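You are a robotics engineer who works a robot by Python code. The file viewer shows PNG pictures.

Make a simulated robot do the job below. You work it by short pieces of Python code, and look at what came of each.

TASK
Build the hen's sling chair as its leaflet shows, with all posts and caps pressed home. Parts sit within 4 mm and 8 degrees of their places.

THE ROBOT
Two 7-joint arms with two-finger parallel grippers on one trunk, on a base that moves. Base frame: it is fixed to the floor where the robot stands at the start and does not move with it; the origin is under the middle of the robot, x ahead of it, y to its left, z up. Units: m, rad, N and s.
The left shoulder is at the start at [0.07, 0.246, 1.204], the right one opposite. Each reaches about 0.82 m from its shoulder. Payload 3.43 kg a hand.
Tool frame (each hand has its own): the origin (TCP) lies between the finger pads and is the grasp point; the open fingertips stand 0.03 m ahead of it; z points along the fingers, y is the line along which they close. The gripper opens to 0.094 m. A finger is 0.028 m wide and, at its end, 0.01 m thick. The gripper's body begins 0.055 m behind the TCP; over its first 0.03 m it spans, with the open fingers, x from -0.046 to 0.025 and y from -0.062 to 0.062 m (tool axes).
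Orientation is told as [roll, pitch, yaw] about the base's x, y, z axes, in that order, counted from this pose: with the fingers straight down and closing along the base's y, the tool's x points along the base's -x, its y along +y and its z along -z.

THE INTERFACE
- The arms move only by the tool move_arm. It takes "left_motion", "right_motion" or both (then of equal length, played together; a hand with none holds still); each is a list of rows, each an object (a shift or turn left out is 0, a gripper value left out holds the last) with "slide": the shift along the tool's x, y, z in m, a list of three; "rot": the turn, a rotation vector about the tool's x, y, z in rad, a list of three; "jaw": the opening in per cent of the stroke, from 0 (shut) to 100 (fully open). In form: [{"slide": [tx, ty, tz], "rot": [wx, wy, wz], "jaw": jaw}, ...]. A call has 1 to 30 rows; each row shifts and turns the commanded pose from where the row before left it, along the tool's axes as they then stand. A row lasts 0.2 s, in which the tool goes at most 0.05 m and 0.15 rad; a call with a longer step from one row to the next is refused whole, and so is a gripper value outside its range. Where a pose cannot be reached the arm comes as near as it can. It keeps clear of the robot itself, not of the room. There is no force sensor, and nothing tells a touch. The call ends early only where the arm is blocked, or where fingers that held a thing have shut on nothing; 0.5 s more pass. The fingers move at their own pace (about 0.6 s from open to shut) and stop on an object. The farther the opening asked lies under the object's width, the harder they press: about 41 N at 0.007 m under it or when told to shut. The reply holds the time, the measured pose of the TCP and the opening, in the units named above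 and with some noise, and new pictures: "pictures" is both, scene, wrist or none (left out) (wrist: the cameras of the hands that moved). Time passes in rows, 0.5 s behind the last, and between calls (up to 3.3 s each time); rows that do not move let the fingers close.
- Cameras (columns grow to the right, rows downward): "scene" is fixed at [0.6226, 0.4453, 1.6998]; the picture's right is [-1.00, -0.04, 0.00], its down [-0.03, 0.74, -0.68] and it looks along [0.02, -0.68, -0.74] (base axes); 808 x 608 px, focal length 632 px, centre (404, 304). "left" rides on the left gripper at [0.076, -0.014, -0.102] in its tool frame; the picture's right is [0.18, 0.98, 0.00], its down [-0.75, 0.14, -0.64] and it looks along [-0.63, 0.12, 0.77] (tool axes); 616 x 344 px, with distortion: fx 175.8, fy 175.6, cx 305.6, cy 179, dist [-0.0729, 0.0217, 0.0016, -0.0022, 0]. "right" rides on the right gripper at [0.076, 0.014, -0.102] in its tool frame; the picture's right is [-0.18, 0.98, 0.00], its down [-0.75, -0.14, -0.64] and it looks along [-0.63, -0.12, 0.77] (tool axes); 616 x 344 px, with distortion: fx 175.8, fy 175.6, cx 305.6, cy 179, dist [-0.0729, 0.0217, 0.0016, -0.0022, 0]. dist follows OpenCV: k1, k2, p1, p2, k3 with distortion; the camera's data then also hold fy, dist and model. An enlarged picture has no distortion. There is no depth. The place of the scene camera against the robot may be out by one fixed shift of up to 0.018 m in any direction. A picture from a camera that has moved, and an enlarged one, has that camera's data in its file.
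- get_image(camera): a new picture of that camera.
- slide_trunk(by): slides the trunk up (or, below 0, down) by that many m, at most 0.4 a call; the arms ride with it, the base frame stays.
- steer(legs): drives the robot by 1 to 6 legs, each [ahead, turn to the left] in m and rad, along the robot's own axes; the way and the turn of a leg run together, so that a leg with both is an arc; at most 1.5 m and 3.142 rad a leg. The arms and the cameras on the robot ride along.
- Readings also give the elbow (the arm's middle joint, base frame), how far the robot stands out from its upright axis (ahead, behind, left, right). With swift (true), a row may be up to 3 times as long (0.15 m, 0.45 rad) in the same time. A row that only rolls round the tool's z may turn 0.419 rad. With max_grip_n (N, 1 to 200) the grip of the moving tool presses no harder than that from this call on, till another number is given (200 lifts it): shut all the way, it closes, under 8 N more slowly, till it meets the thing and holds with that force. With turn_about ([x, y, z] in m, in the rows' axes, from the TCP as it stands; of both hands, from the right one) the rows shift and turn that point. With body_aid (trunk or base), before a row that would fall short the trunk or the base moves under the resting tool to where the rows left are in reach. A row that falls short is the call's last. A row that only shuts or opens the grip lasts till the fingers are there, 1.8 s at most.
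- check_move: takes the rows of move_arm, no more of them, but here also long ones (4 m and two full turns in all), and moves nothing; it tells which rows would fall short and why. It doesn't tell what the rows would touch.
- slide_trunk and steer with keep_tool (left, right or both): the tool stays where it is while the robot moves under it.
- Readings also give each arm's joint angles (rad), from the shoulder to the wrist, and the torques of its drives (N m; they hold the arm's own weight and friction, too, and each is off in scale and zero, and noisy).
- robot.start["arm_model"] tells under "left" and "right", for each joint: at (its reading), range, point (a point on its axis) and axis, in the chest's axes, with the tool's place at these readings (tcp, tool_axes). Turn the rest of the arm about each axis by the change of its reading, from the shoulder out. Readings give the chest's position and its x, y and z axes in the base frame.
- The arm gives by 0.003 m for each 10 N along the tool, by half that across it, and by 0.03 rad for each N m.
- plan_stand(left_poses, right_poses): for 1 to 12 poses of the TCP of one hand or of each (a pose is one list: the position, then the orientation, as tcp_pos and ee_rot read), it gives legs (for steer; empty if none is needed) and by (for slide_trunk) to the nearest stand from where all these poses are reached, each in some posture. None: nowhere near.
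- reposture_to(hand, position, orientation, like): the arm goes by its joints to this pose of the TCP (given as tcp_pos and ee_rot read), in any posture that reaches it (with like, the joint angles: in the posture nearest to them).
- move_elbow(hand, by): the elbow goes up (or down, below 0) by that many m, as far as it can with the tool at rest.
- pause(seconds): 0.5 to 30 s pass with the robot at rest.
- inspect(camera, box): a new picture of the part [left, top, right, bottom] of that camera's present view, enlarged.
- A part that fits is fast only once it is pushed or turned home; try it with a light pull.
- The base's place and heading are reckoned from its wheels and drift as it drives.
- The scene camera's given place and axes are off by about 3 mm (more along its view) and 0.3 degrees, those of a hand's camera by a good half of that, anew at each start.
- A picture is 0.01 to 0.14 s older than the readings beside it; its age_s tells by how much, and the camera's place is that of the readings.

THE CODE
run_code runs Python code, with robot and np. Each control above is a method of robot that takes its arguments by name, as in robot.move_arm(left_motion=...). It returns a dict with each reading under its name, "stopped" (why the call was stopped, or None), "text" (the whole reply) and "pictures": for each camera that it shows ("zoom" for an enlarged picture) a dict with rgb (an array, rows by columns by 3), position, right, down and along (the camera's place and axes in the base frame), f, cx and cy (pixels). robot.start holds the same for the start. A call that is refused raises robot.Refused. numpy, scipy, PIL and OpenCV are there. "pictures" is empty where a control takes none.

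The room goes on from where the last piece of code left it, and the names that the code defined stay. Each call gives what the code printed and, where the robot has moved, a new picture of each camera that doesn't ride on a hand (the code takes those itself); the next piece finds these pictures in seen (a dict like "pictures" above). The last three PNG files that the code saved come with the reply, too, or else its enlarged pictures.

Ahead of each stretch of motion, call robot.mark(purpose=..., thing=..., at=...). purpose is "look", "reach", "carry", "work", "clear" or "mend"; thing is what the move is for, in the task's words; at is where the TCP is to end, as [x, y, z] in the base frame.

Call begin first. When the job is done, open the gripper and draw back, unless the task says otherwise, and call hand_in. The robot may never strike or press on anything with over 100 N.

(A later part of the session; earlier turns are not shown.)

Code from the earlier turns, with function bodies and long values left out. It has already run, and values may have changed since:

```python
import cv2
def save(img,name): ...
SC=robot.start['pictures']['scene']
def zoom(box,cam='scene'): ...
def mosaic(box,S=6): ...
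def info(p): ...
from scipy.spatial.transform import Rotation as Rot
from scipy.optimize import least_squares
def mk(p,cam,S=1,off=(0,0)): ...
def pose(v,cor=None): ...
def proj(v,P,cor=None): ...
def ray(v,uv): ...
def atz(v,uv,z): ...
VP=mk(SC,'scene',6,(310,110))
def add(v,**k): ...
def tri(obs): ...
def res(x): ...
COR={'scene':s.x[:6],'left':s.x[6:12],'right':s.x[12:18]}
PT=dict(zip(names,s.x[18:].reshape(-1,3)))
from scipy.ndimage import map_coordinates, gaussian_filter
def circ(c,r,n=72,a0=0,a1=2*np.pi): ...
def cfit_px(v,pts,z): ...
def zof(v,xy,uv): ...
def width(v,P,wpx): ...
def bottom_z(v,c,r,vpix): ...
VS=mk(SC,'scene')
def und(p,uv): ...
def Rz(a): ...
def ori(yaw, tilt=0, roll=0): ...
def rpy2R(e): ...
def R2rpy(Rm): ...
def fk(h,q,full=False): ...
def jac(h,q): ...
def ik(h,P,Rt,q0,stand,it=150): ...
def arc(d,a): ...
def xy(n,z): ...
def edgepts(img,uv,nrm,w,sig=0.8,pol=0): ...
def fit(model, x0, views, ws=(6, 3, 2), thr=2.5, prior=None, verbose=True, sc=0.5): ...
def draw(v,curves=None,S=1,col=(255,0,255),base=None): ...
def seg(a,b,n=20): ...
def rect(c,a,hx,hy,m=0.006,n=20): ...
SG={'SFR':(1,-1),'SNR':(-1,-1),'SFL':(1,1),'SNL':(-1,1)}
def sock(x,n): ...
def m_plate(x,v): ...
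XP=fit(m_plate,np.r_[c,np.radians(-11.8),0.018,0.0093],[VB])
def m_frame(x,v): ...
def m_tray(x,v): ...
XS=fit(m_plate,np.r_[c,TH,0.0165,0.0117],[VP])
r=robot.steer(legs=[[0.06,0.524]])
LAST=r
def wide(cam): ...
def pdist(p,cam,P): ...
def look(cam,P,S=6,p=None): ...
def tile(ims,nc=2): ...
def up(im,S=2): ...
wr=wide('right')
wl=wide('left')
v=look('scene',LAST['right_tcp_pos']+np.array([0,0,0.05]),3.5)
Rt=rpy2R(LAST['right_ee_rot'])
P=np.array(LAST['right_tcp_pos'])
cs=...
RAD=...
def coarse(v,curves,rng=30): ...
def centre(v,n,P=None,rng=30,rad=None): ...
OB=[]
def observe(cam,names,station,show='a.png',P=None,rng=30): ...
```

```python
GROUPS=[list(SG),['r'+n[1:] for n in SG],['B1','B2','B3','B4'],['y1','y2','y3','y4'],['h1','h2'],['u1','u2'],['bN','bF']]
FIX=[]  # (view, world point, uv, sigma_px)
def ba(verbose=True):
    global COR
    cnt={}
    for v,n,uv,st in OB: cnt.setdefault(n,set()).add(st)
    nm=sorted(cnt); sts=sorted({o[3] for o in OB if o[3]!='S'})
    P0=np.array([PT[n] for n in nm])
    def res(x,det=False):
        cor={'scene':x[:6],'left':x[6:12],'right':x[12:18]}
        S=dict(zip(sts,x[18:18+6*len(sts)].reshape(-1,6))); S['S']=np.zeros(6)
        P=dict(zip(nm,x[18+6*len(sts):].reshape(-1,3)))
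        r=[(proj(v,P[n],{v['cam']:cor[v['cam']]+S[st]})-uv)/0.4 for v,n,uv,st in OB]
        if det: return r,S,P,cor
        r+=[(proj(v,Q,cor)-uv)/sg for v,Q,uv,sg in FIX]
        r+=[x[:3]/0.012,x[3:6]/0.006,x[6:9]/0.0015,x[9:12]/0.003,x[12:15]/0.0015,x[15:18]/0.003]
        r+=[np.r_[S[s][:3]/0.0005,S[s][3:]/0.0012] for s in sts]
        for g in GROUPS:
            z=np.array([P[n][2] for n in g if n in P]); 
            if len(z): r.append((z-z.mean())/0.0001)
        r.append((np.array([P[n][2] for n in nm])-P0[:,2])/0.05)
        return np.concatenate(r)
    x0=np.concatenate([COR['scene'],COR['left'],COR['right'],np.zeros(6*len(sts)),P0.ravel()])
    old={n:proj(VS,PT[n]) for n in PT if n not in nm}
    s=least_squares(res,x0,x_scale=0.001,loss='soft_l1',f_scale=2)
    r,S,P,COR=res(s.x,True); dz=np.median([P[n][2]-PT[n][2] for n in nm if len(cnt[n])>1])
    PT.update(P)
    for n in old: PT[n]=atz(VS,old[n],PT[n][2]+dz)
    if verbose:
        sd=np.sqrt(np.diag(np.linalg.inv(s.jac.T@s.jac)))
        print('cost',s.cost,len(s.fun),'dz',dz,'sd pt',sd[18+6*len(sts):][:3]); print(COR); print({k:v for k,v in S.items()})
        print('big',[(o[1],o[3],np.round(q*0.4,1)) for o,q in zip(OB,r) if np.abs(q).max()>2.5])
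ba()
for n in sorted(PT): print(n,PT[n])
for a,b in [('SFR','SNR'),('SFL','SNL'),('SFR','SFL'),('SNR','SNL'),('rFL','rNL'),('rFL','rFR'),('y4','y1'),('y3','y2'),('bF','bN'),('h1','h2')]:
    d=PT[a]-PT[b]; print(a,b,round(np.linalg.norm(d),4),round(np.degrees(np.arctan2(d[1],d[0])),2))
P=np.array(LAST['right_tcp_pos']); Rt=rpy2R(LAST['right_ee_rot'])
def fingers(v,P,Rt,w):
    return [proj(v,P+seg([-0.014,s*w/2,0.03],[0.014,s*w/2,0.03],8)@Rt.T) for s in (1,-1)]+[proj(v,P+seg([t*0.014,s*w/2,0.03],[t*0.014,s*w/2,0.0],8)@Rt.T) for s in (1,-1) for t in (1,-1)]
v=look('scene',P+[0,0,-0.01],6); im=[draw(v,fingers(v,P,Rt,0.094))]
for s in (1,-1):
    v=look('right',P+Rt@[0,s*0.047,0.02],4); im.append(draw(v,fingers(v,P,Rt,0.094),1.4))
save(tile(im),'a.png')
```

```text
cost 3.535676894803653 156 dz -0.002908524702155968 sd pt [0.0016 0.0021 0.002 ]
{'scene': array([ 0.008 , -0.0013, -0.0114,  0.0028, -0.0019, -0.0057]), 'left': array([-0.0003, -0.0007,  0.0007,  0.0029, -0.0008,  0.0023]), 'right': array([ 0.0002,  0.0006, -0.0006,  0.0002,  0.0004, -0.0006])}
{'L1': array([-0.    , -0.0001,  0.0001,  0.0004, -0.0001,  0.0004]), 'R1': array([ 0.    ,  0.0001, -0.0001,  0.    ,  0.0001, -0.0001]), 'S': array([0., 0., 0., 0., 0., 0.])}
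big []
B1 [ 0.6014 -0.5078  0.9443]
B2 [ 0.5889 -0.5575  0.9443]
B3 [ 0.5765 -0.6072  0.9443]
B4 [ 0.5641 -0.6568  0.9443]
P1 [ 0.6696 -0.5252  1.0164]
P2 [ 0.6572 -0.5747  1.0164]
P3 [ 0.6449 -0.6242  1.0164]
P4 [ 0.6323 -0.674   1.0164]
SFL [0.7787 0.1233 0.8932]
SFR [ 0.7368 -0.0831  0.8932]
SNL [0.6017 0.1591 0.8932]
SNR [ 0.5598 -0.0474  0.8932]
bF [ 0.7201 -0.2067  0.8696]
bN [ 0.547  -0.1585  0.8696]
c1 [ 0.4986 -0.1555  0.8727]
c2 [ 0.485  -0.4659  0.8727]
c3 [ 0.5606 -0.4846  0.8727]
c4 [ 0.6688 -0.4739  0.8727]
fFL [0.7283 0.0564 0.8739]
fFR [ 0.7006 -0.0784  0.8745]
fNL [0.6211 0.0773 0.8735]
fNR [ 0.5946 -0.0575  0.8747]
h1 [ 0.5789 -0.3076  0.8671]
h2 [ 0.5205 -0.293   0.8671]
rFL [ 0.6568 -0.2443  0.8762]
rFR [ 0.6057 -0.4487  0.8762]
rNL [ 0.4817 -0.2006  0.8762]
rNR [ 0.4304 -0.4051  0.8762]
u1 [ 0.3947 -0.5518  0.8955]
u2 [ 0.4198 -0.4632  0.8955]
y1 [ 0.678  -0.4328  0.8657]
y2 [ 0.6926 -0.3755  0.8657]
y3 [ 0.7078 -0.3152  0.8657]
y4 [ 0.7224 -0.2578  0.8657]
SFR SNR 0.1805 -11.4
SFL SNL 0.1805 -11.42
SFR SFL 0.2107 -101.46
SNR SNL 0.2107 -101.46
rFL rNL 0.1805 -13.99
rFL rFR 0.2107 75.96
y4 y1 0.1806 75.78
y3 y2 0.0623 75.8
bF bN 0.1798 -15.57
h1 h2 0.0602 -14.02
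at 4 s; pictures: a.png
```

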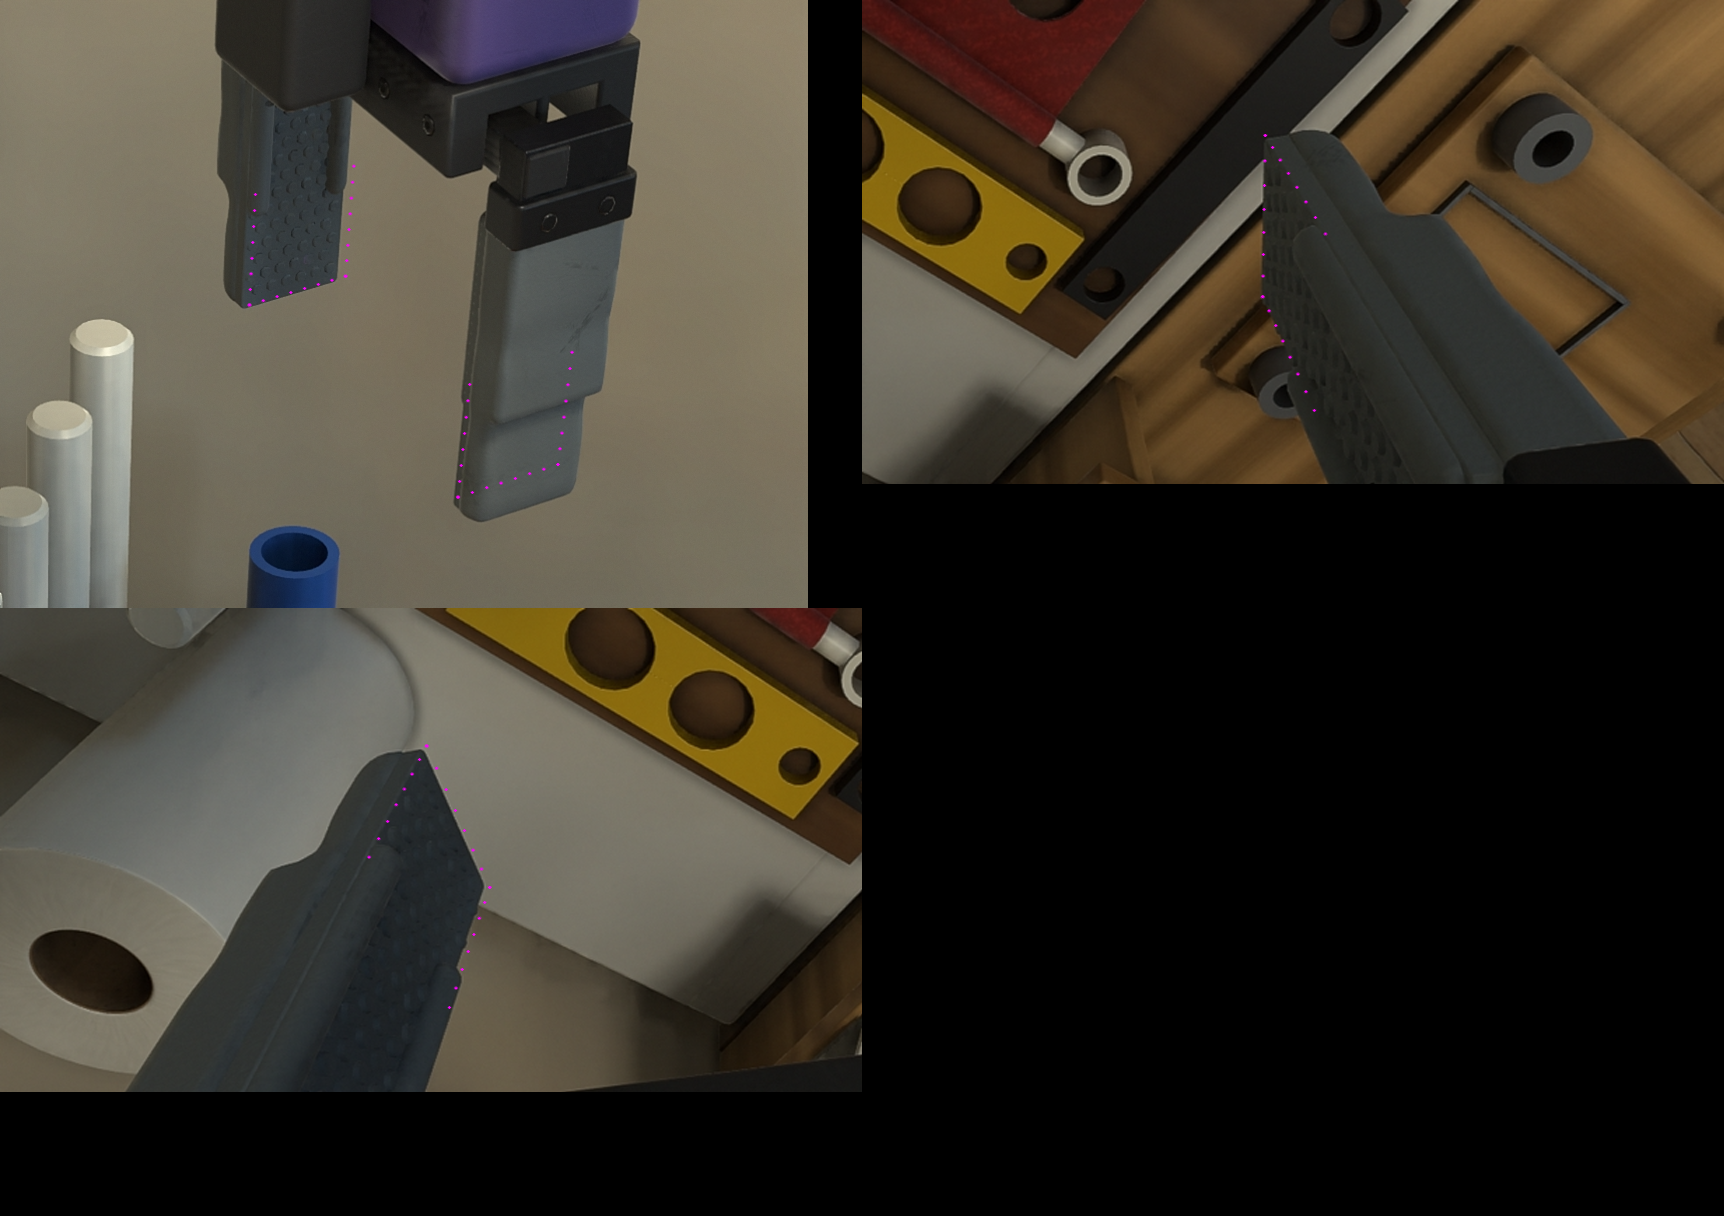

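```python
strip=lambda v:{k:v[k] for k in v if k not in('rgb','ov')}
v=strip(look('scene',P+[0,0,-0.01],6))
FIX+=[(v,P+Rt@[-0.0135,-0.047,0.03],np.array([243,307.]),2.5),(v,P+Rt@[0.0135,-0.047,0.03],np.array([336,281.]),2.5)]
v=strip(look('right',P+Rt@[0,0.047,0.02],4))
FIX+=[(v,P+Rt@[0.0135,0.047,0.03],np.array([1267-862,139.])/1.4,1.5),(v,P+Rt@[-0.0135,0.047,0.03],np.array([1262-862,294.])/1.4,1.5)]
v=strip(look('right',P+Rt@[0,-0.047,0.02],4))
FIX+=[(v,P+Rt@[0.0135,-0.047,0.03],np.array([424,750.-608])/1.4,1.5),(v,P+Rt@[-0.0135,-0.047,0.03],np.array([484,886.-608])/1.4,1.5)]
GROUPS=[list(SG),['r'+n[1:] for n in SG],['B1','B2','B3','B4'],['y1','y2','y3','y4','bN','bF'],['h1','h2'],['u1','u2'],['P1','P2','P3','P4'],['c1','c2','c3','c4']]
DIST=[('SFR','SNR',0.18),('SFL','SNL',0.18),('SFR','SFL',0.21),('SNR','SNL',0.21),('rFL','rNL',0.18),('rFL','rFR',0.21)]
def ba(verbose=True):
    global COR
    cnt={}
    for v,n,uv,st in OB: cnt.setdefault(n,set()).add(st)
    nm=sorted(cnt); sts=sorted({o[3] for o in OB if o[3]!='S'})
    P0=np.array([PT[n] for n in nm])
    def res(x,det=False):
        cor={'scene':x[:6],'left':x[6:12],'right':x[12:18]}
        S=dict(zip(sts,x[18:18+6*len(sts)].reshape(-1,6))); S['S']=np.zeros(6)
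        P=dict(zip(nm,x[18+6*len(sts):].reshape(-1,3)))
        r=[(proj(v,P[n],{v['cam']:cor[v['cam']]+S[st]})-uv)/0.4 for v,n,uv,st in OB]
        if det: return r,S,P,cor
        r+=[(proj(v,Q,cor)-uv)/sg for v,Q,uv,sg in FIX]
        r+=[x[:3]/0.012,x[3:6]/0.006,x[6:9]/0.0015,x[9:12]/0.003,x[12:15]/0.0015,x[15:18]/0.003]
        r+=[np.r_[S[s][:3]/0.0005,S[s][3:]/0.0012] for s in sts]
        r.append([(np.linalg.norm(P[a]-P[b])-d)/0.0002 for a,b,d in DIST])
        for g in GROUPS:
            z=np.array([P[n][2] for n in g if n in P]); 
            if len(z): r.append((z-z.mean())/0.0001)
        r.append((np.array([P[n][2] for n in nm])-P0[:,2])/0.05)
        return np.concatenate(r)
    x0=np.concatenate([COR['scene'],COR['left'],COR['right'],np.zeros(6*len(sts)),P0.ravel()])
    old={n:proj(VS,PT[n]) for n in PT if n not in nm}
    s=least_squares(res,x0,x_scale=0.001,loss='soft_l1',f_scale=2,max_nfev=12)
    r,S,P,COR=res(s.x,True); dz=np.median([P[n][2]-PT[n][2] for n in nm if len(cnt[n])>1])
    PT.update(P)
    for n in old: PT[n]=atz(VS,old[n],PT[n][2]+dz)
    if verbose:
        sd=np.sqrt(np.diag(np.linalg.inv(s.jac.T@s.jac)))
        print('cost',s.cost,len(s.fun),'dz',dz,'sd pt',sd[18+6*len(sts):][:3]); print(COR); print({k:v for k,v in S.items()})
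        print('big',[(o[1],o[3],np.round(q*0.4,1)) for o,q in zip(OB,r) if np.abs(q).max()>2.5])
PT['u1'][2]=PT['u2'][2]=0.8935
ba()
for n in ['B1','SFL','SNR','rNL','y1','h1']: print(n,PT[n])

def rd(h,r=None):
    r=r or LAST; e=np.degrees(r[h+'_ee_rot']); return np.r_[r[h+'_tcp_pos'],e[2],-e[1],e[0]]
CMD={h:rd(h) for h in ('left','right')}   # x,y,z,yaw,tilt,roll (deg)
def W(p,o=None,r=0.04,v=0.047,jaw=None): return dict(p=np.array(p,float),o=o,r=r,v=v,jaw=jaw)
def plan(h,wps,acc=0.016,n=None,start=None):
    X=[CMD[h].copy() if start is None else np.array(start,float)]
    for w in wps: X.append(np.r_[w['p'],X[-1][3:] if w['o'] is None else (list(w['o'])+[0,0])[:3]])
    L=lambda a,b:max(np.linalg.norm((a-b)[:3]),np.radians(np.linalg.norm((a-b)[3:]))/3,1e-9)
    pts=[X[0]];sg=[0];cur=X[0]
    for i,w in enumerate(wps):
        b=X[i+1]
        if i<len(wps)-1:
            c=X[i+2]; ra=min(w['r'],L(cur,b)); rb=min(w['r'],L(b,c)*(1 if i==len(wps)-2 else 0.5))
            a1=b+(X[i]-b)*ra/L(X[i],b); b1=b+(c-b)*rb/L(b,c)
        else: a1=b
        k=max(2,int(L(cur,a1)/0.001))
        for t in np.linspace(0,1,k+1)[1:]: pts.append(cur+(a1-cur)*t); sg.append(i)
        if i<len(wps)-1:
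            for t in np.linspace(0,1,41)[1:]: pts.append((1-t)**2*a1+2*t*(1-t)*b+t*t*b1); sg.append(i+(t>0.5))
            cur=b1
    pts=np.array(pts); ds=np.array([L(a,b) for a,b in zip(pts[:-1],pts[1:])]); vv=np.array([wps[i]['v'] for i in sg]); vv[0]=vv[-1]=0
    for i in range(1,len(vv)): vv[i]=min(vv[i],np.sqrt(vv[i-1]**2+2*acc*ds[i-1]))
    for i in range(len(vv)-2,-1,-1): vv[i]=min(vv[i],np.sqrt(vv[i+1]**2+2*acc*ds[i]))
    T=np.r_[0,np.cumsum(2*ds/(vv[1:]+vv[:-1]+1e-12))]; N=max(n or 0,int(np.ceil(T[-1])))
    ts=np.linspace(0,T[-1],N+1); Q=np.stack([np.interp(ts,T,pts[:,k]) for k in range(6)],1); SGi=[sg[min(len(sg)-1,np.searchsorted(T,t))] for t in ts[1:]]
    rows=[]
    for a,b,i in zip(Q[:-1],Q[1:],SGi):
        Ra,Rb=ori(*a[3:]),ori(*b[3:]); row={'slide':(Ra.T@(b-a)[:3]).tolist(),'rot':Rot.from_matrix(Ra.T@Rb).as_rotvec().tolist()}
        if wps[i]['jaw'] is not None: row['jaw']=float(np.clip(wps[i]['jaw']/0.094*100,0,100))
        rows.append(row)
    return rows,Q
def report(h='right'):
    m=rd(h); print(h,'t',LAST['clock'],'stop',LAST['stopped'],'tcp',m[:3],np.round(m[3:],2),'err mm',np.round((m-CMD[h])[:3]*1000,1),'deg',np.round((m-CMD[h])[3:],2),'w',LAST[h+'_grip_width'],'\n   q',LAST[h+'_joint angles'],'tau',LAST[h+'_joint torques'],'chest',LAST['chest position'])
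def run(h,rows,end,**k):
    global LAST
    for i in range(0,len(rows),30):
        LAST=robot.move_arm(**{h+'_motion':rows[i:i+30]},**k)
        if LAST['stopped']: print('STOPPED',LAST['text']); break
    CMD[h]=np.array(end,float); report(h); return LAST
def go(wps,h='right',acc=0.016,**k):
    rows,Q=plan(h,wps,acc); return run(h,rows,Q[-1],**k)
def chk(wps,h='right'):
    rows,Q=plan(h,wps); n=len(rows)
    if n>30:
        Q=Q[np.linspace(0,n,31).astype(int)]; rows=[{'slide':(ori(*a[3:]).T@(b-a)[:3]).tolist(),'rot':Rot.from_matrix(ori(*a[3:]).T@ori(*b[3:])).as_rotvec().tolist()} for a,b in zip(Q[:-1],Q[1:])]
    t=robot.check_move(**{h+'_motion':rows})['text']; print(n,'rows:',t); return t
def jaw(w,h='right',n=1,**k): return run(h,[{'jaw':w/0.094*100}]*n,CMD[h],**k)
ZB=PT['y1'][2]-0.010
vt=look('scene',[0.489,-0.56,0.87],6)
def m_tray(x,v):
    c=[x[0],x[1],x[3]]; return rect(c,x[2],0.05,0.065,0.01)+rect(c,x[2],0.0472,0.0622,0.01)
c=atz(VS,(484,220),ZB+0.022)
d=coarse(vt,m_tray([c[0],c[1],np.radians(-14.05),c[2]],vt)); c=atz(vt,proj(vt,c)+d,c[2])
XT=fit(m_tray,[c[0],c[1],np.radians(-14.05),c[2]],[vt],ws=(4,3,2),prior=lambda x:np.array([(x[3]-ZB-0.022)/0.0002]))
save(draw(vt,vt['ov']+[proj(vt,q) for q in rect([XT[0],XT[1],ZB],XT[2],0.05,0.065,0.01)],2),'a.png')
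GT=np.r_[XT[:2],0]+Rz(XT[2])@[0.009,0.0636,0]; print(GT,ZB)
chk([W([GT[0],GT[1],1.02],(-14,0),r=0.08,jaw=0.03),W([GT[0],GT[1],ZB+0.07])])
chk([W([0.43,0.31,1.15],(-45,55))],'left')
```

```text
cost 13.084737096351109 174 dz 0.0007673972605590773 sd pt [0.0007 0.0007 0.0007]
{'scene': array([ 0.0092, -0.0018, -0.0094,  0.0027, -0.0026, -0.0047]), 'left': array([-0.001 , -0.001 ,  0.0008,  0.003 , -0.0013,  0.0025]), 'right': array([ 0.0005,  0.0003,  0.    ,  0.    ,  0.0004, -0.0003])}
{'L1': array([-0.0001, -0.0001,  0.0001,  0.0004, -0.0003,  0.0003]), 'R1': array([ 0.0001,  0.    , -0.0004, -0.    ,  0.    ,  0.0001]), 'S': array([0., 0., 0., 0., 0., 0.])}
big []
B1 [ 0.6009 -0.5071  0.9449]
SFL [0.778  0.1224 0.8941]
SNR [ 0.5597 -0.0477  0.894 ]
rNL [ 0.4816 -0.2005  0.8769]
y1 [ 0.6774 -0.4323  0.8665]
h1 [ 0.5786 -0.3073  0.8678]
fit [ 0.4901 -0.5606 -0.2459  0.8785] n 150 / 160 med 0.3
[ 0.5143 -0.5011  0.    ] 0.8565484375919531
11 rows: every row is in reach
15 rows: every row is in reach
at 4 s; pictures: scene, a.png
```

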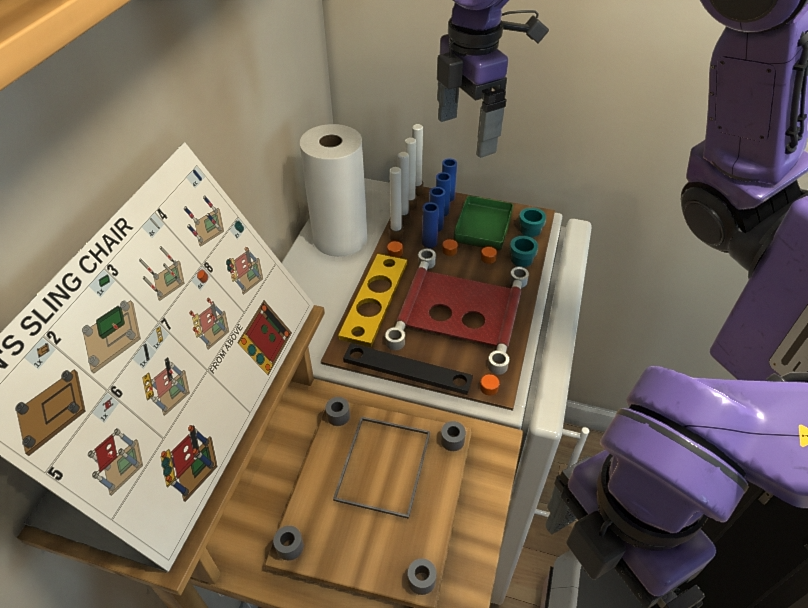

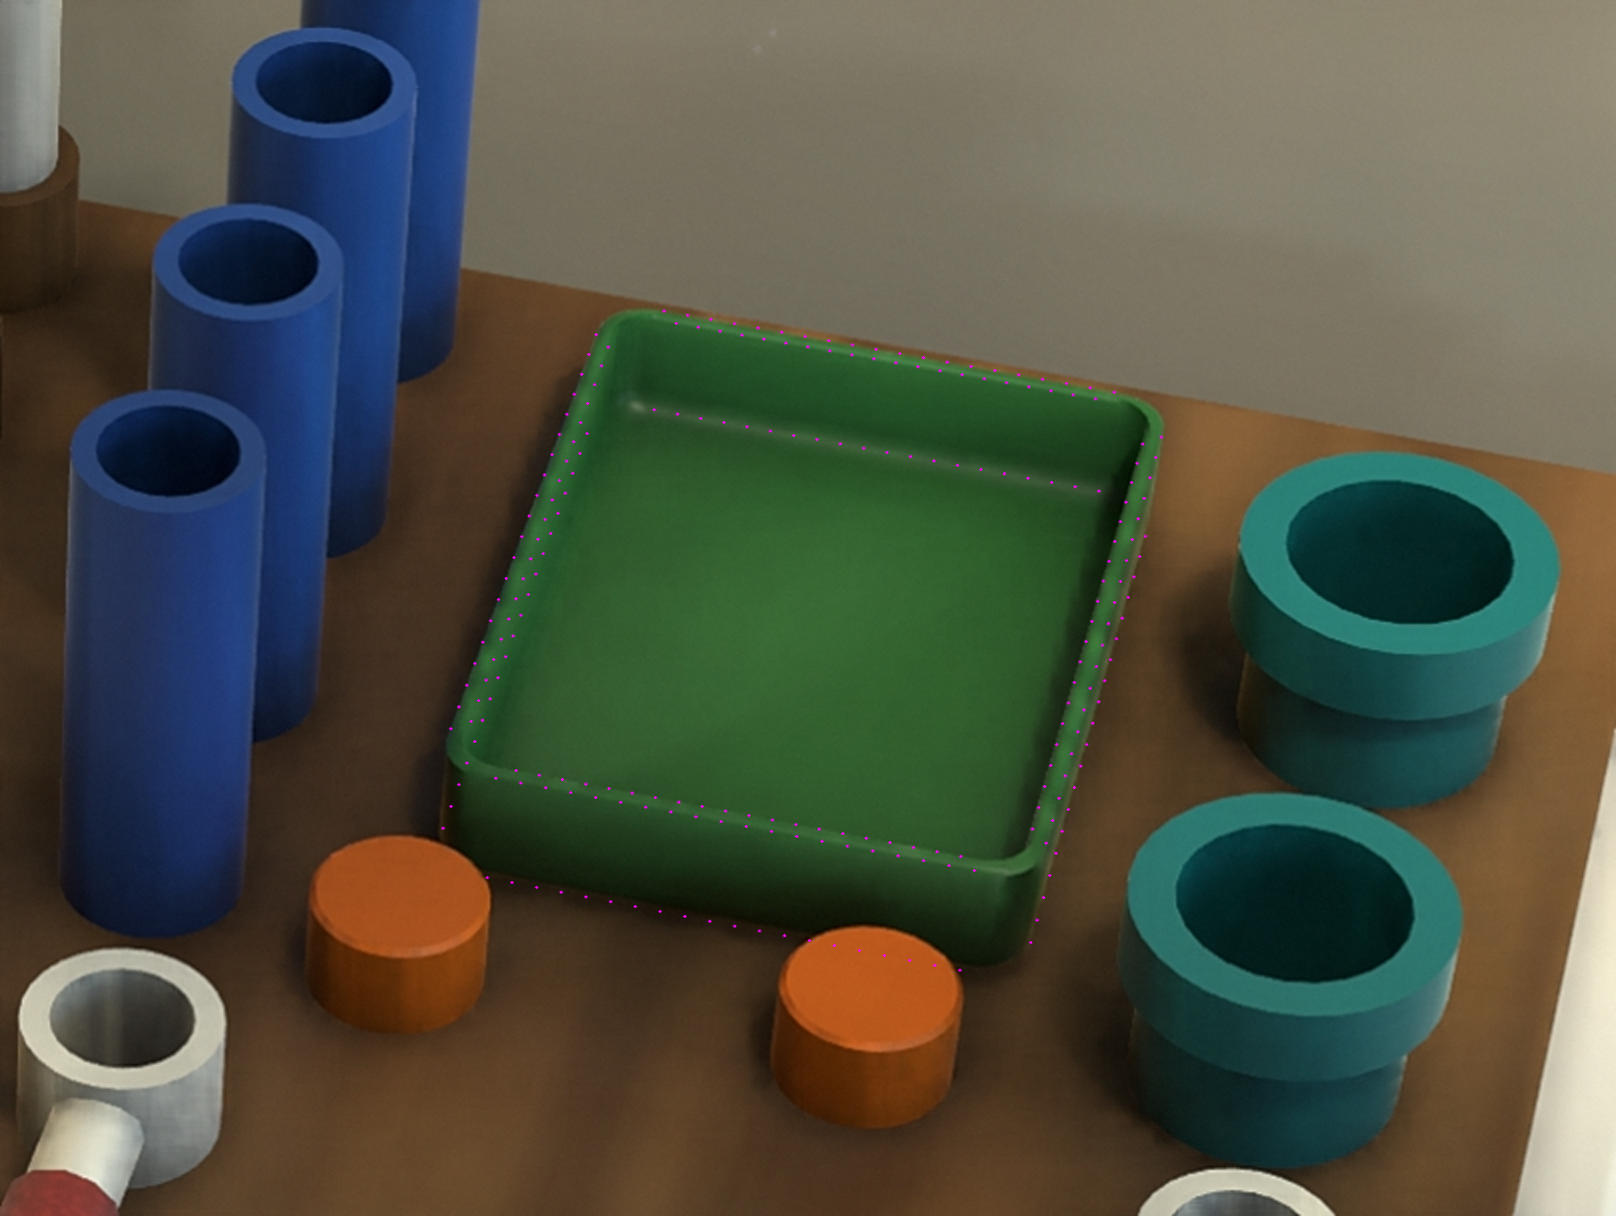

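```python
wr_=[W([GT[0],GT[1],1.02],(np.degrees(XT[2]),0),r=0.08,jaw=0.024),W([GT[0],GT[1],ZB+0.07])]
wl_=[W([0.43,0.31,1.15],(-45,55))]
rl,Ql=plan('left',wl_); rr,Qr=plan('right',wr_,n=len(rl))
robot.mark(purpose='reach',thing='green tray',at=[GT[0],GT[1],ZB+0.037])
LAST=robot.move_arm(left_motion=rl,right_motion=rr); CMD['left']=Ql[-1]; CMD['right']=Qr[-1]; report('left'); report()
wr=wide('right'); wl=wide('left')
save(tile([up(wr['rgb']),up(wl['rgb'])],1),'a.png')
```

```text
left t 7.3 stop None tcp [0.4294 0.3096 1.1497] [-44.98  54.95  -0.06] err mm [-0.6 -0.4 -0.3] deg [ 0.02 -0.05 -0.06] w 0.0939 
   q [2.066, 0.993, 1.056, 2.098, -0.679, -0.572, -0.541] tau [11.11, -2.48, 8.57, -1.98, 0.36, 0.61, -0.11] chest [0.0573, 0.016, 1.2499]
right t 7.3 stop None tcp [ 0.5125 -0.5021  0.9267] [-14.09   0.17   0.17] err mm [-1.8 -1.   0.2] deg [-0.01  0.17  0.17] w 0.0238 
   q [2.445, 0.826, -1.22, 1.716, 0.977, -0.716, -1.033] tau [3.96, -15.31, -3.93, -2.95, -0.02, 0.0, 0.05] chest [0.0573, 0.016, 1.2499]
at 7 s; pictures: scene, a.png
```

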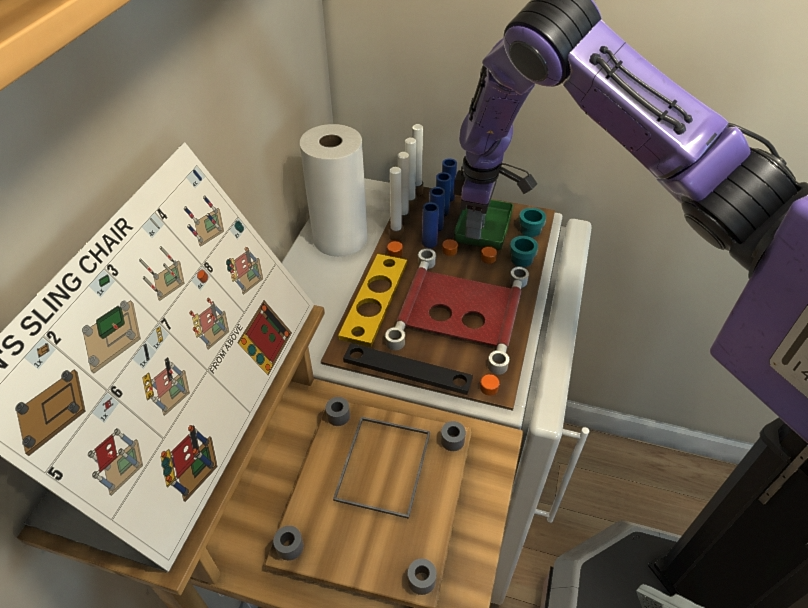

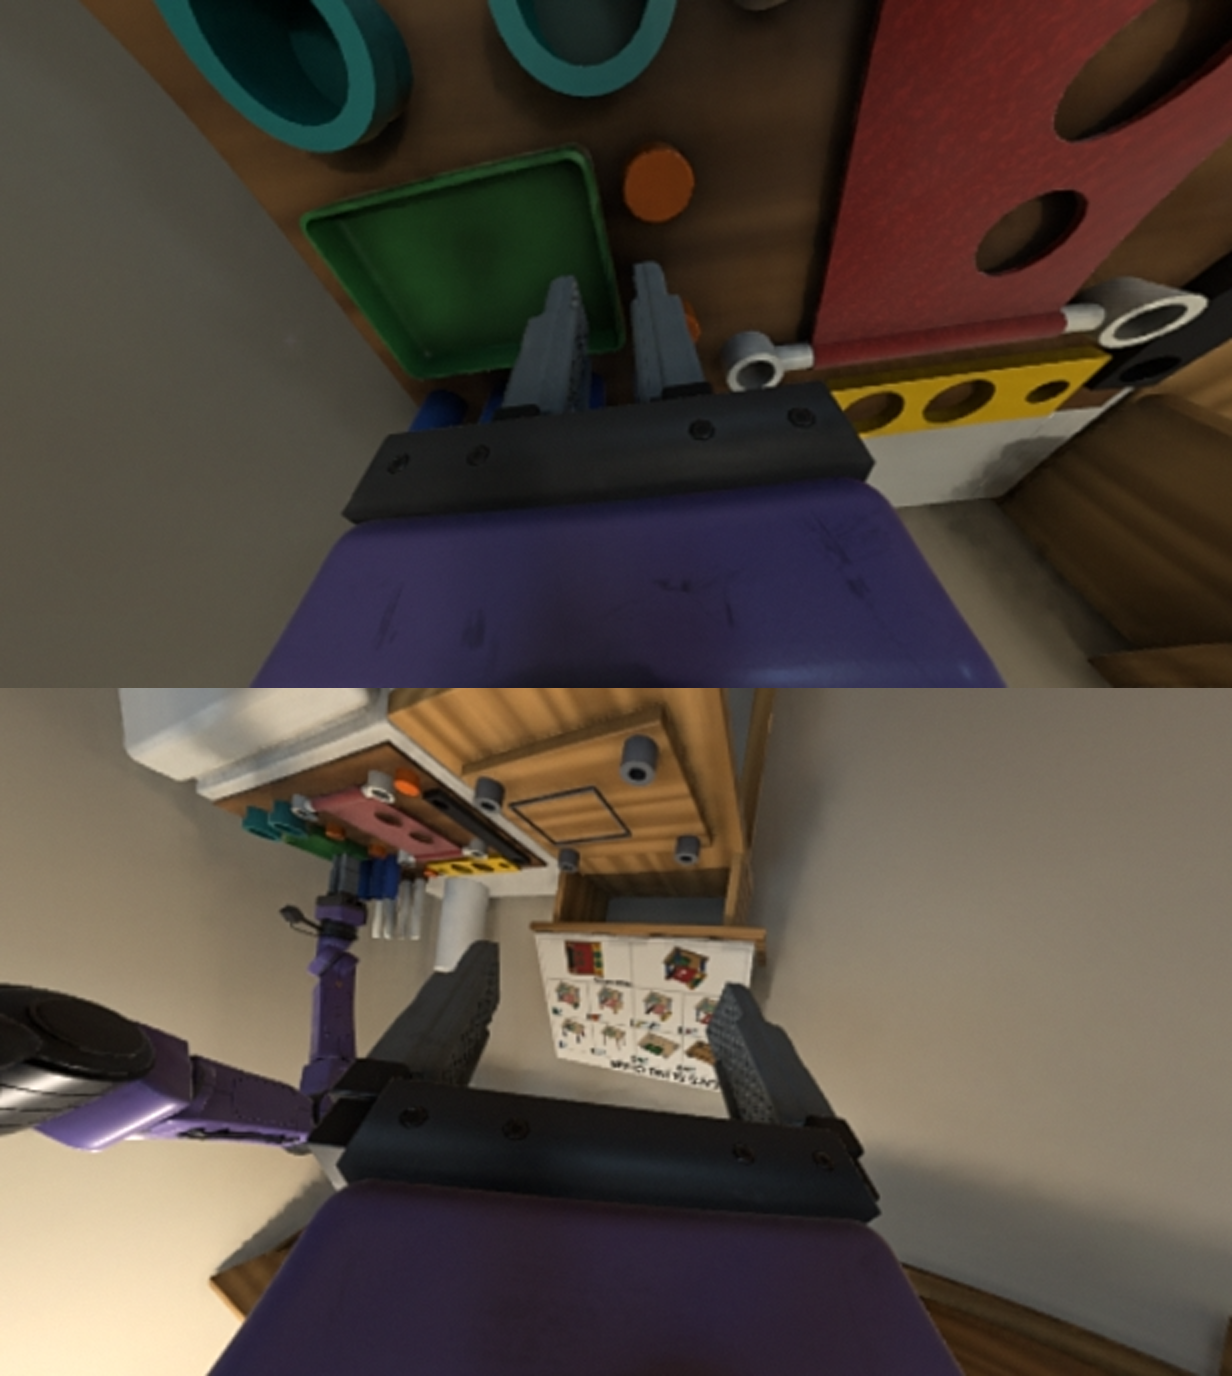

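```python
_=observe('right',['rFR','rFL','y3','y4','h1'],'R2','b.png')
_=observe('left',['SNL','SFL','SFR','SNR','rNL','rFL'],'L2','c.png')
ba()
for n in ['B1','SFL','SNR','rNL','y1','h1']: print(n,PT[n])
ZB=PT['y1'][2]-0.010
v2=look('right',[0.489,-0.55,0.87],2)
XT=fit(m_tray,XT,[vt,v2],ws=(4,3,2))
v3=look('scene',rd('right')[:3]+[0,0,-0.02],6)
save(tile([draw(v2,S=1.6),draw(v3,fingers(v3,rd('right')[:3],ori(*rd('right')[3:]),LAST['right_grip_width']))]),'a.png')
GT=np.r_[XT[:2],0]+Rz(XT[2])@[0.009,0.0636,0]; print(GT,ZB)
```

```text
right rFR [ 1.1 -1.2] [16.6 11.7]
right rFL [ 1.  -0.2] [16.6 11.7]
right y3 [ 1.4 -0.2] [23.2]
right y4 [1.5 0.2] [11.8]
right h1 [ 0.5 -0.8] [21.]
left SNL [ 1.6 -4.5] [18.1  9.5]
left SFL [ 3.6 -4.2] [18.1  9.5]
left SFR [ 4.5 -7.2] [18.2  9.4]
left SNR [ 2.3 -6.9] [18.1  9.5]
left rNL [ 2.  -8.6] [16.7 11.7]
left rFL [ 4.2 -8.8] [16.6 11.6]
cost 37.6260336459619 208 dz 0.0001106460987017055 sd pt [0.0005 0.0005 0.0006]
{'scene': array([ 0.0095, -0.002 , -0.0092,  0.0027, -0.0028, -0.005 ]), 'left': array([-0.0004, -0.0015,  0.0003,  0.0038, -0.0015,  0.003 ]), 'right': array([ 0.0007,  0.0002,  0.    ,  0.0002,  0.0003, -0.0004])}
{'L1': array([-0.0006,  0.0002,  0.0003, -0.0002, -0.0001, -0.0003]), 'L2': array([ 0.001 , -0.0006, -0.0006,  0.0009, -0.0001,  0.0008]), 'R1': array([-0.0001,  0.0001, -0.0004, -0.    ,  0.0001, -0.0002]), 'R2': array([ 0.0008, -0.0007,  0.0002,  0.0003, -0.0001,  0.0001]), 'S': array([0., 0., 0., 0., 0., 0.])}
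big [('rFL', 'R2', array([1.9, 0.1])), ('SNL', 'L2', array([1.3, 0.4]))]
B1 [ 0.6009 -0.5071  0.945 ]
SFL [0.7778 0.1223 0.894 ]
SNR [ 0.5595 -0.048   0.894 ]
rNL [ 0.4816 -0.2007  0.8771]
y1 [ 0.6774 -0.4323  0.8667]
h1 [ 0.5786 -0.3076  0.8678]
fit [ 0.4903 -0.5603 -0.2479  0.879 ] n 292 / 320 med 0.56
[ 0.5147 -0.5008  0.    ] 0.8567086125564679
at 7 s; pictures: b.png, c.png, a.png
```

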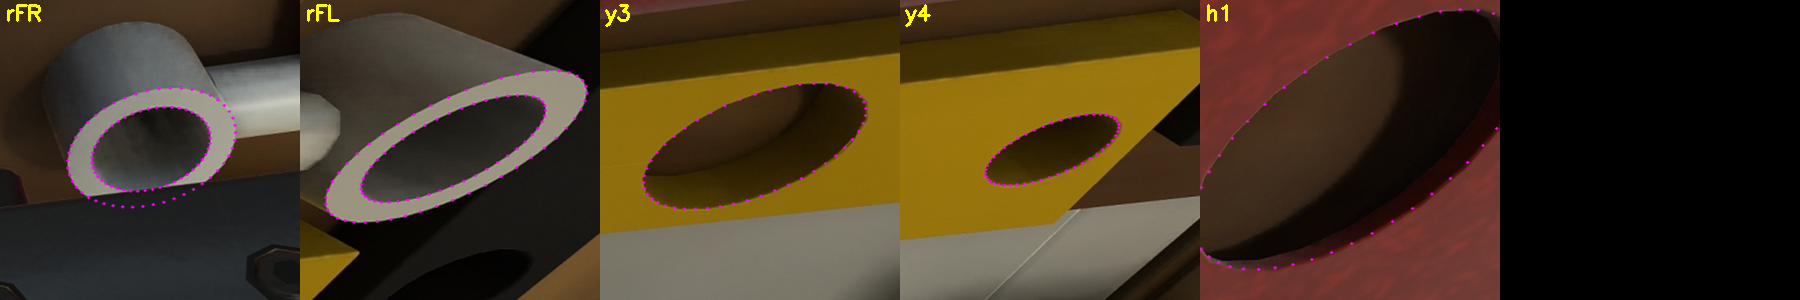

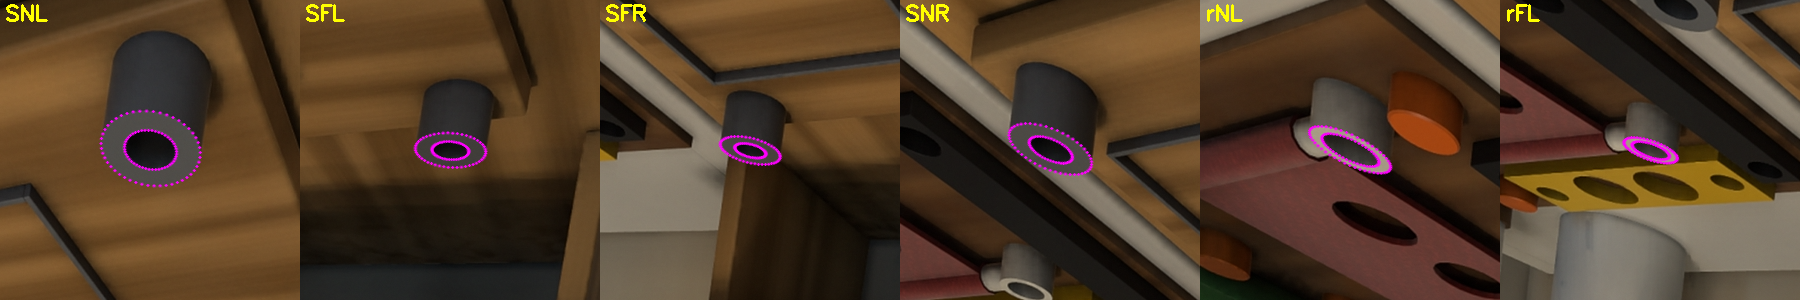

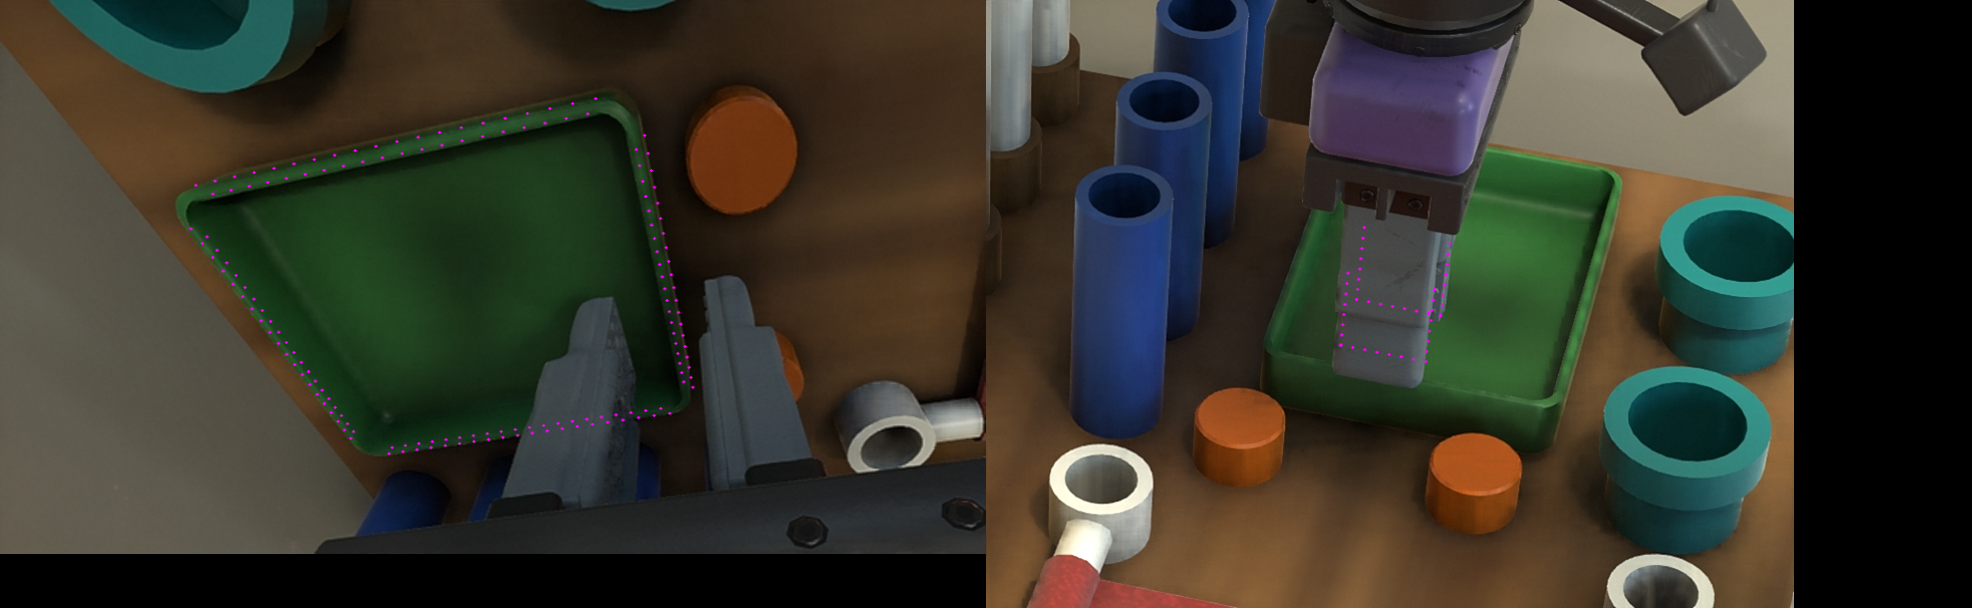

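```python
def plate_from_pts():
    c=np.mean([PT[n] for n in SG],0); d=PT['SFL']+PT['SNL']-PT['SFR']-PT['SNR']; return np.r_[c,np.arctan2(d[1],d[0])-np.pi/2]
XP=plate_from_pts(); ZP=XP[2]-0.025; print(XP,np.degrees(XP[3]))
FC=XP[:3]+Rz(XP[3])@[0,-0.040,-0.021]
vf=look('scene',FC,5)
def m_frame(x,v): return rect([x[0],x[1],ZP+0.004],x[2],x[3],x[4])+rect([x[0],x[1],ZP+0.004],x[2],x[3]-x[5],x[4]-x[5])
XF=fit(m_frame,[FC[0],FC[1],XP[3],0.054,0.069,0.003],[vf],ws=(3,2,2)); print(Rz(-XP[3])[:2,:2]@(XF[:2]-XP[:2]))
def sync(h='right'): CMD[h]=np.r_[rd(h)[:3],CMD[h][3]+(rd(h)[3]-CMD[h][3]+180)%360-180,rd(h)[4:]]
sync()
g=np.array([GT[0]+0.0003,GT[1]-0.0007,ZB+0.0375])
go([W(g,(np.degrees(XT[2]),0,0),v=0.02)])
jaw(0)
print(LAST['right_grip_width'])
v2=look('right',[0.489,-0.55,0.87],2)
save(tile([draw(vf),up(v2['rgb'],1.6)]),'a.png')
```

```text
[ 0.6686  0.0371  0.894  -0.2   ] -11.45973802507148
fit [ 0.6607 -0.0024 -0.1997  0.0544  0.0695  0.0027] n 160 / 160 med 0.12
[ 0.0001 -0.0404]
right t 8.4 stop None tcp [ 0.5144 -0.5001  0.8953] [-14.15  -0.17  -0.29] err mm [-0.6  1.4  1.1] deg [ 0.05 -0.17 -0.29] w 0.0238 
   q [2.384, 0.899, -1.134, 1.663, 0.948, -0.653, -1.026] tau [3.22, -15.89, -3.48, -2.81, -0.11, 0.14, 0.08] chest [0.0574, 0.0161, 1.2499]
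right t 8.9 stop None tcp [ 0.5144 -0.5001  0.8955] [-13.81  -0.    -0.23] err mm [-0.6  1.4  1.3] deg [ 0.4  -0.   -0.23] w 0.0018 
   q [2.395, 0.901, -1.14, 1.667, 0.953, -0.648, -1.038] tau [4.0, -14.49, -3.89, -2.5, 0.03, -0.1, 0.05] chest [0.0573, 0.016, 1.2499]
0.0018
at 9 s; pictures: scene, a.png
```

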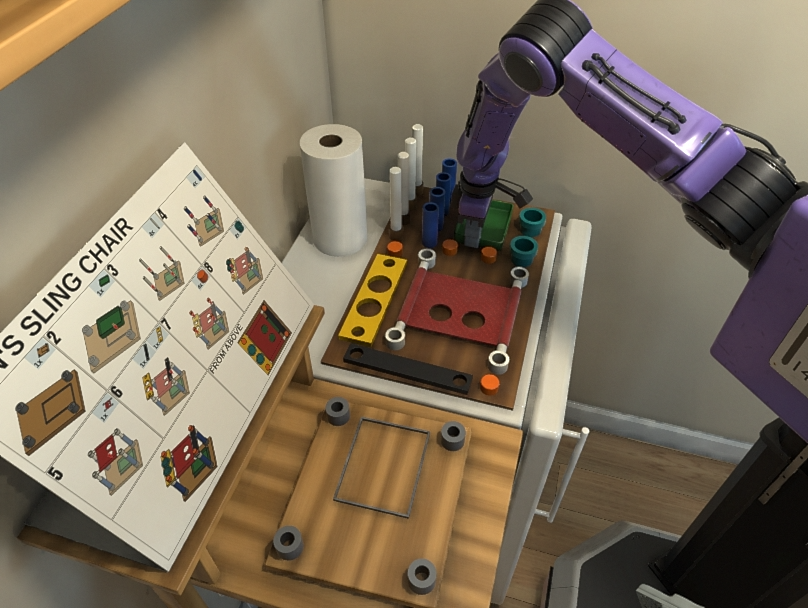

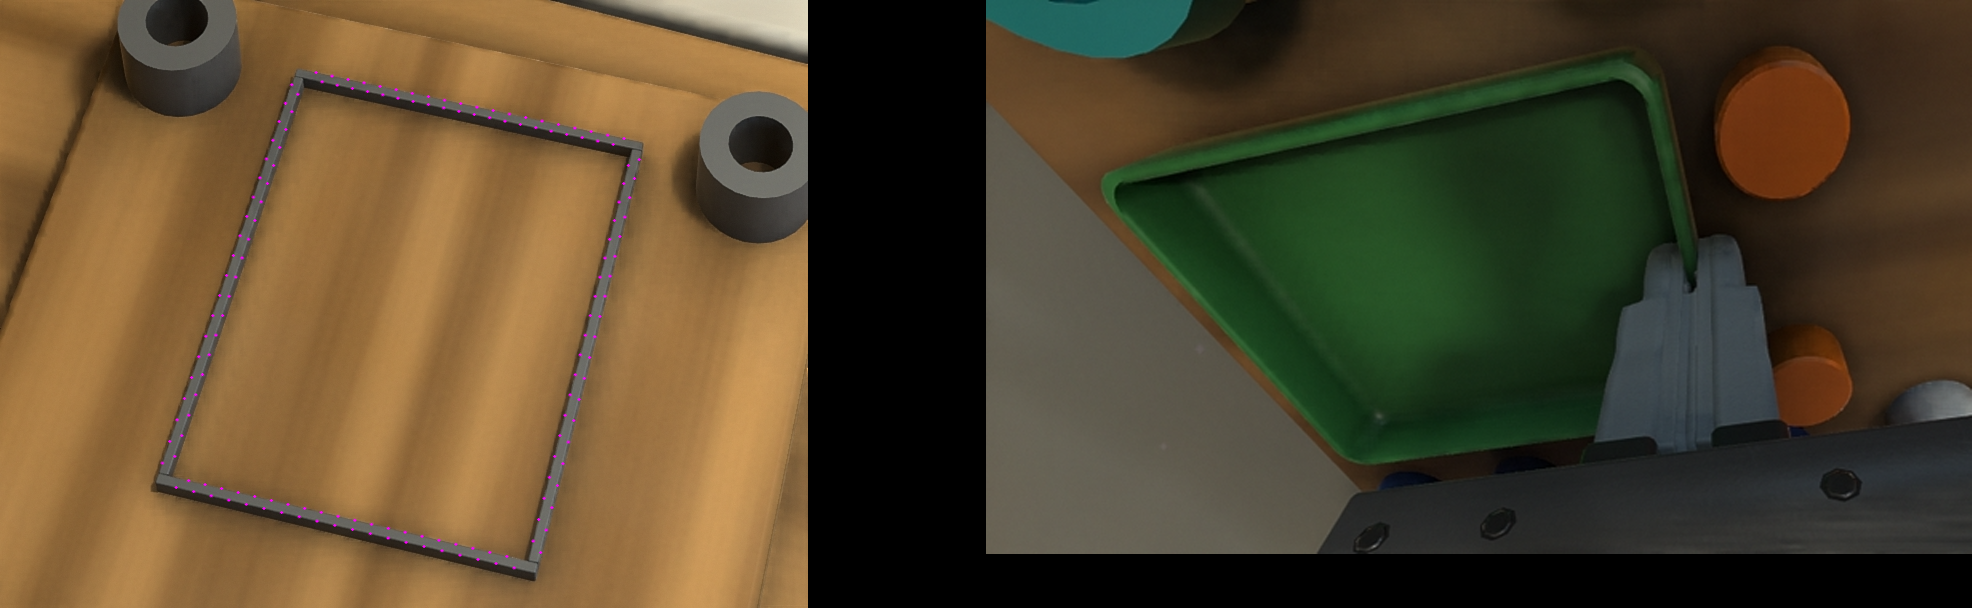

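```python
m=rd('right'); off=Rz(-XT[2])@np.r_[m[:2]-XT[:2],0]; hz=m[2]-ZB; print(off,hz)
tp=np.r_[XF[:2],ZP+hz]+Rz(XF[2])@[off[0],0.0636,0]
c=CMD['right']; yw=np.degrees(XF[2])
wps=[W([c[0],c[1],0.965],r=0.035),W([tp[0],tp[1],0.965],(yw,0),r=0.04),W(tp+[0,0,0.011],v=0.025)]
chk(wps)
robot.mark(purpose='carry',thing='green tray',at=tp.tolist())
go(wps)
vs=look('scene',FC,4.5); vl=look('left',FC+[0,0,0.01],6); vr=look('right',FC+[0,0,0.01],2)
def m_tray6(x,v):
    Rm=Rot.from_euler('xyz',[x[4],x[5],x[2]]).as_matrix()
    return [q@Rm.T+[x[0],x[1],x[3]] for q in rect([0,0,0],0,0.05,0.065,0.01)+rect([0,0,0],0,0.0472,0.0622,0.01)]
x0=[XF[0],XF[1],XF[2],ZP+0.033,0,0]
save(tile([draw(v,[proj(v,q) for q in m_tray6(x0,v)+m_frame(XF,v)[:4]],S) for v,S in((vs,1.2),(vl,1.6),(vr,1.6))]),'a.png')
```

```text
[0.0086 0.0642 0.    ] 0.038791387443532055
18 rows: every row is in reach
right t 13.1 stop None tcp [0.6824 0.0594 0.919 ] [-11.63  -0.17   0.  ] err mm [0.7 1.2 0.2] deg [-0.19 -0.17  0.  ] w 0.0018 
   q [2.019, -0.192, -0.314, 1.435, 0.806, -0.817, 0.513] tau [15.26, 0.17, -2.98, -3.36, 0.03, -0.07, 0.06] chest [0.0567, 0.0153, 1.2503]
at 13 s; pictures: scene, a.png
```

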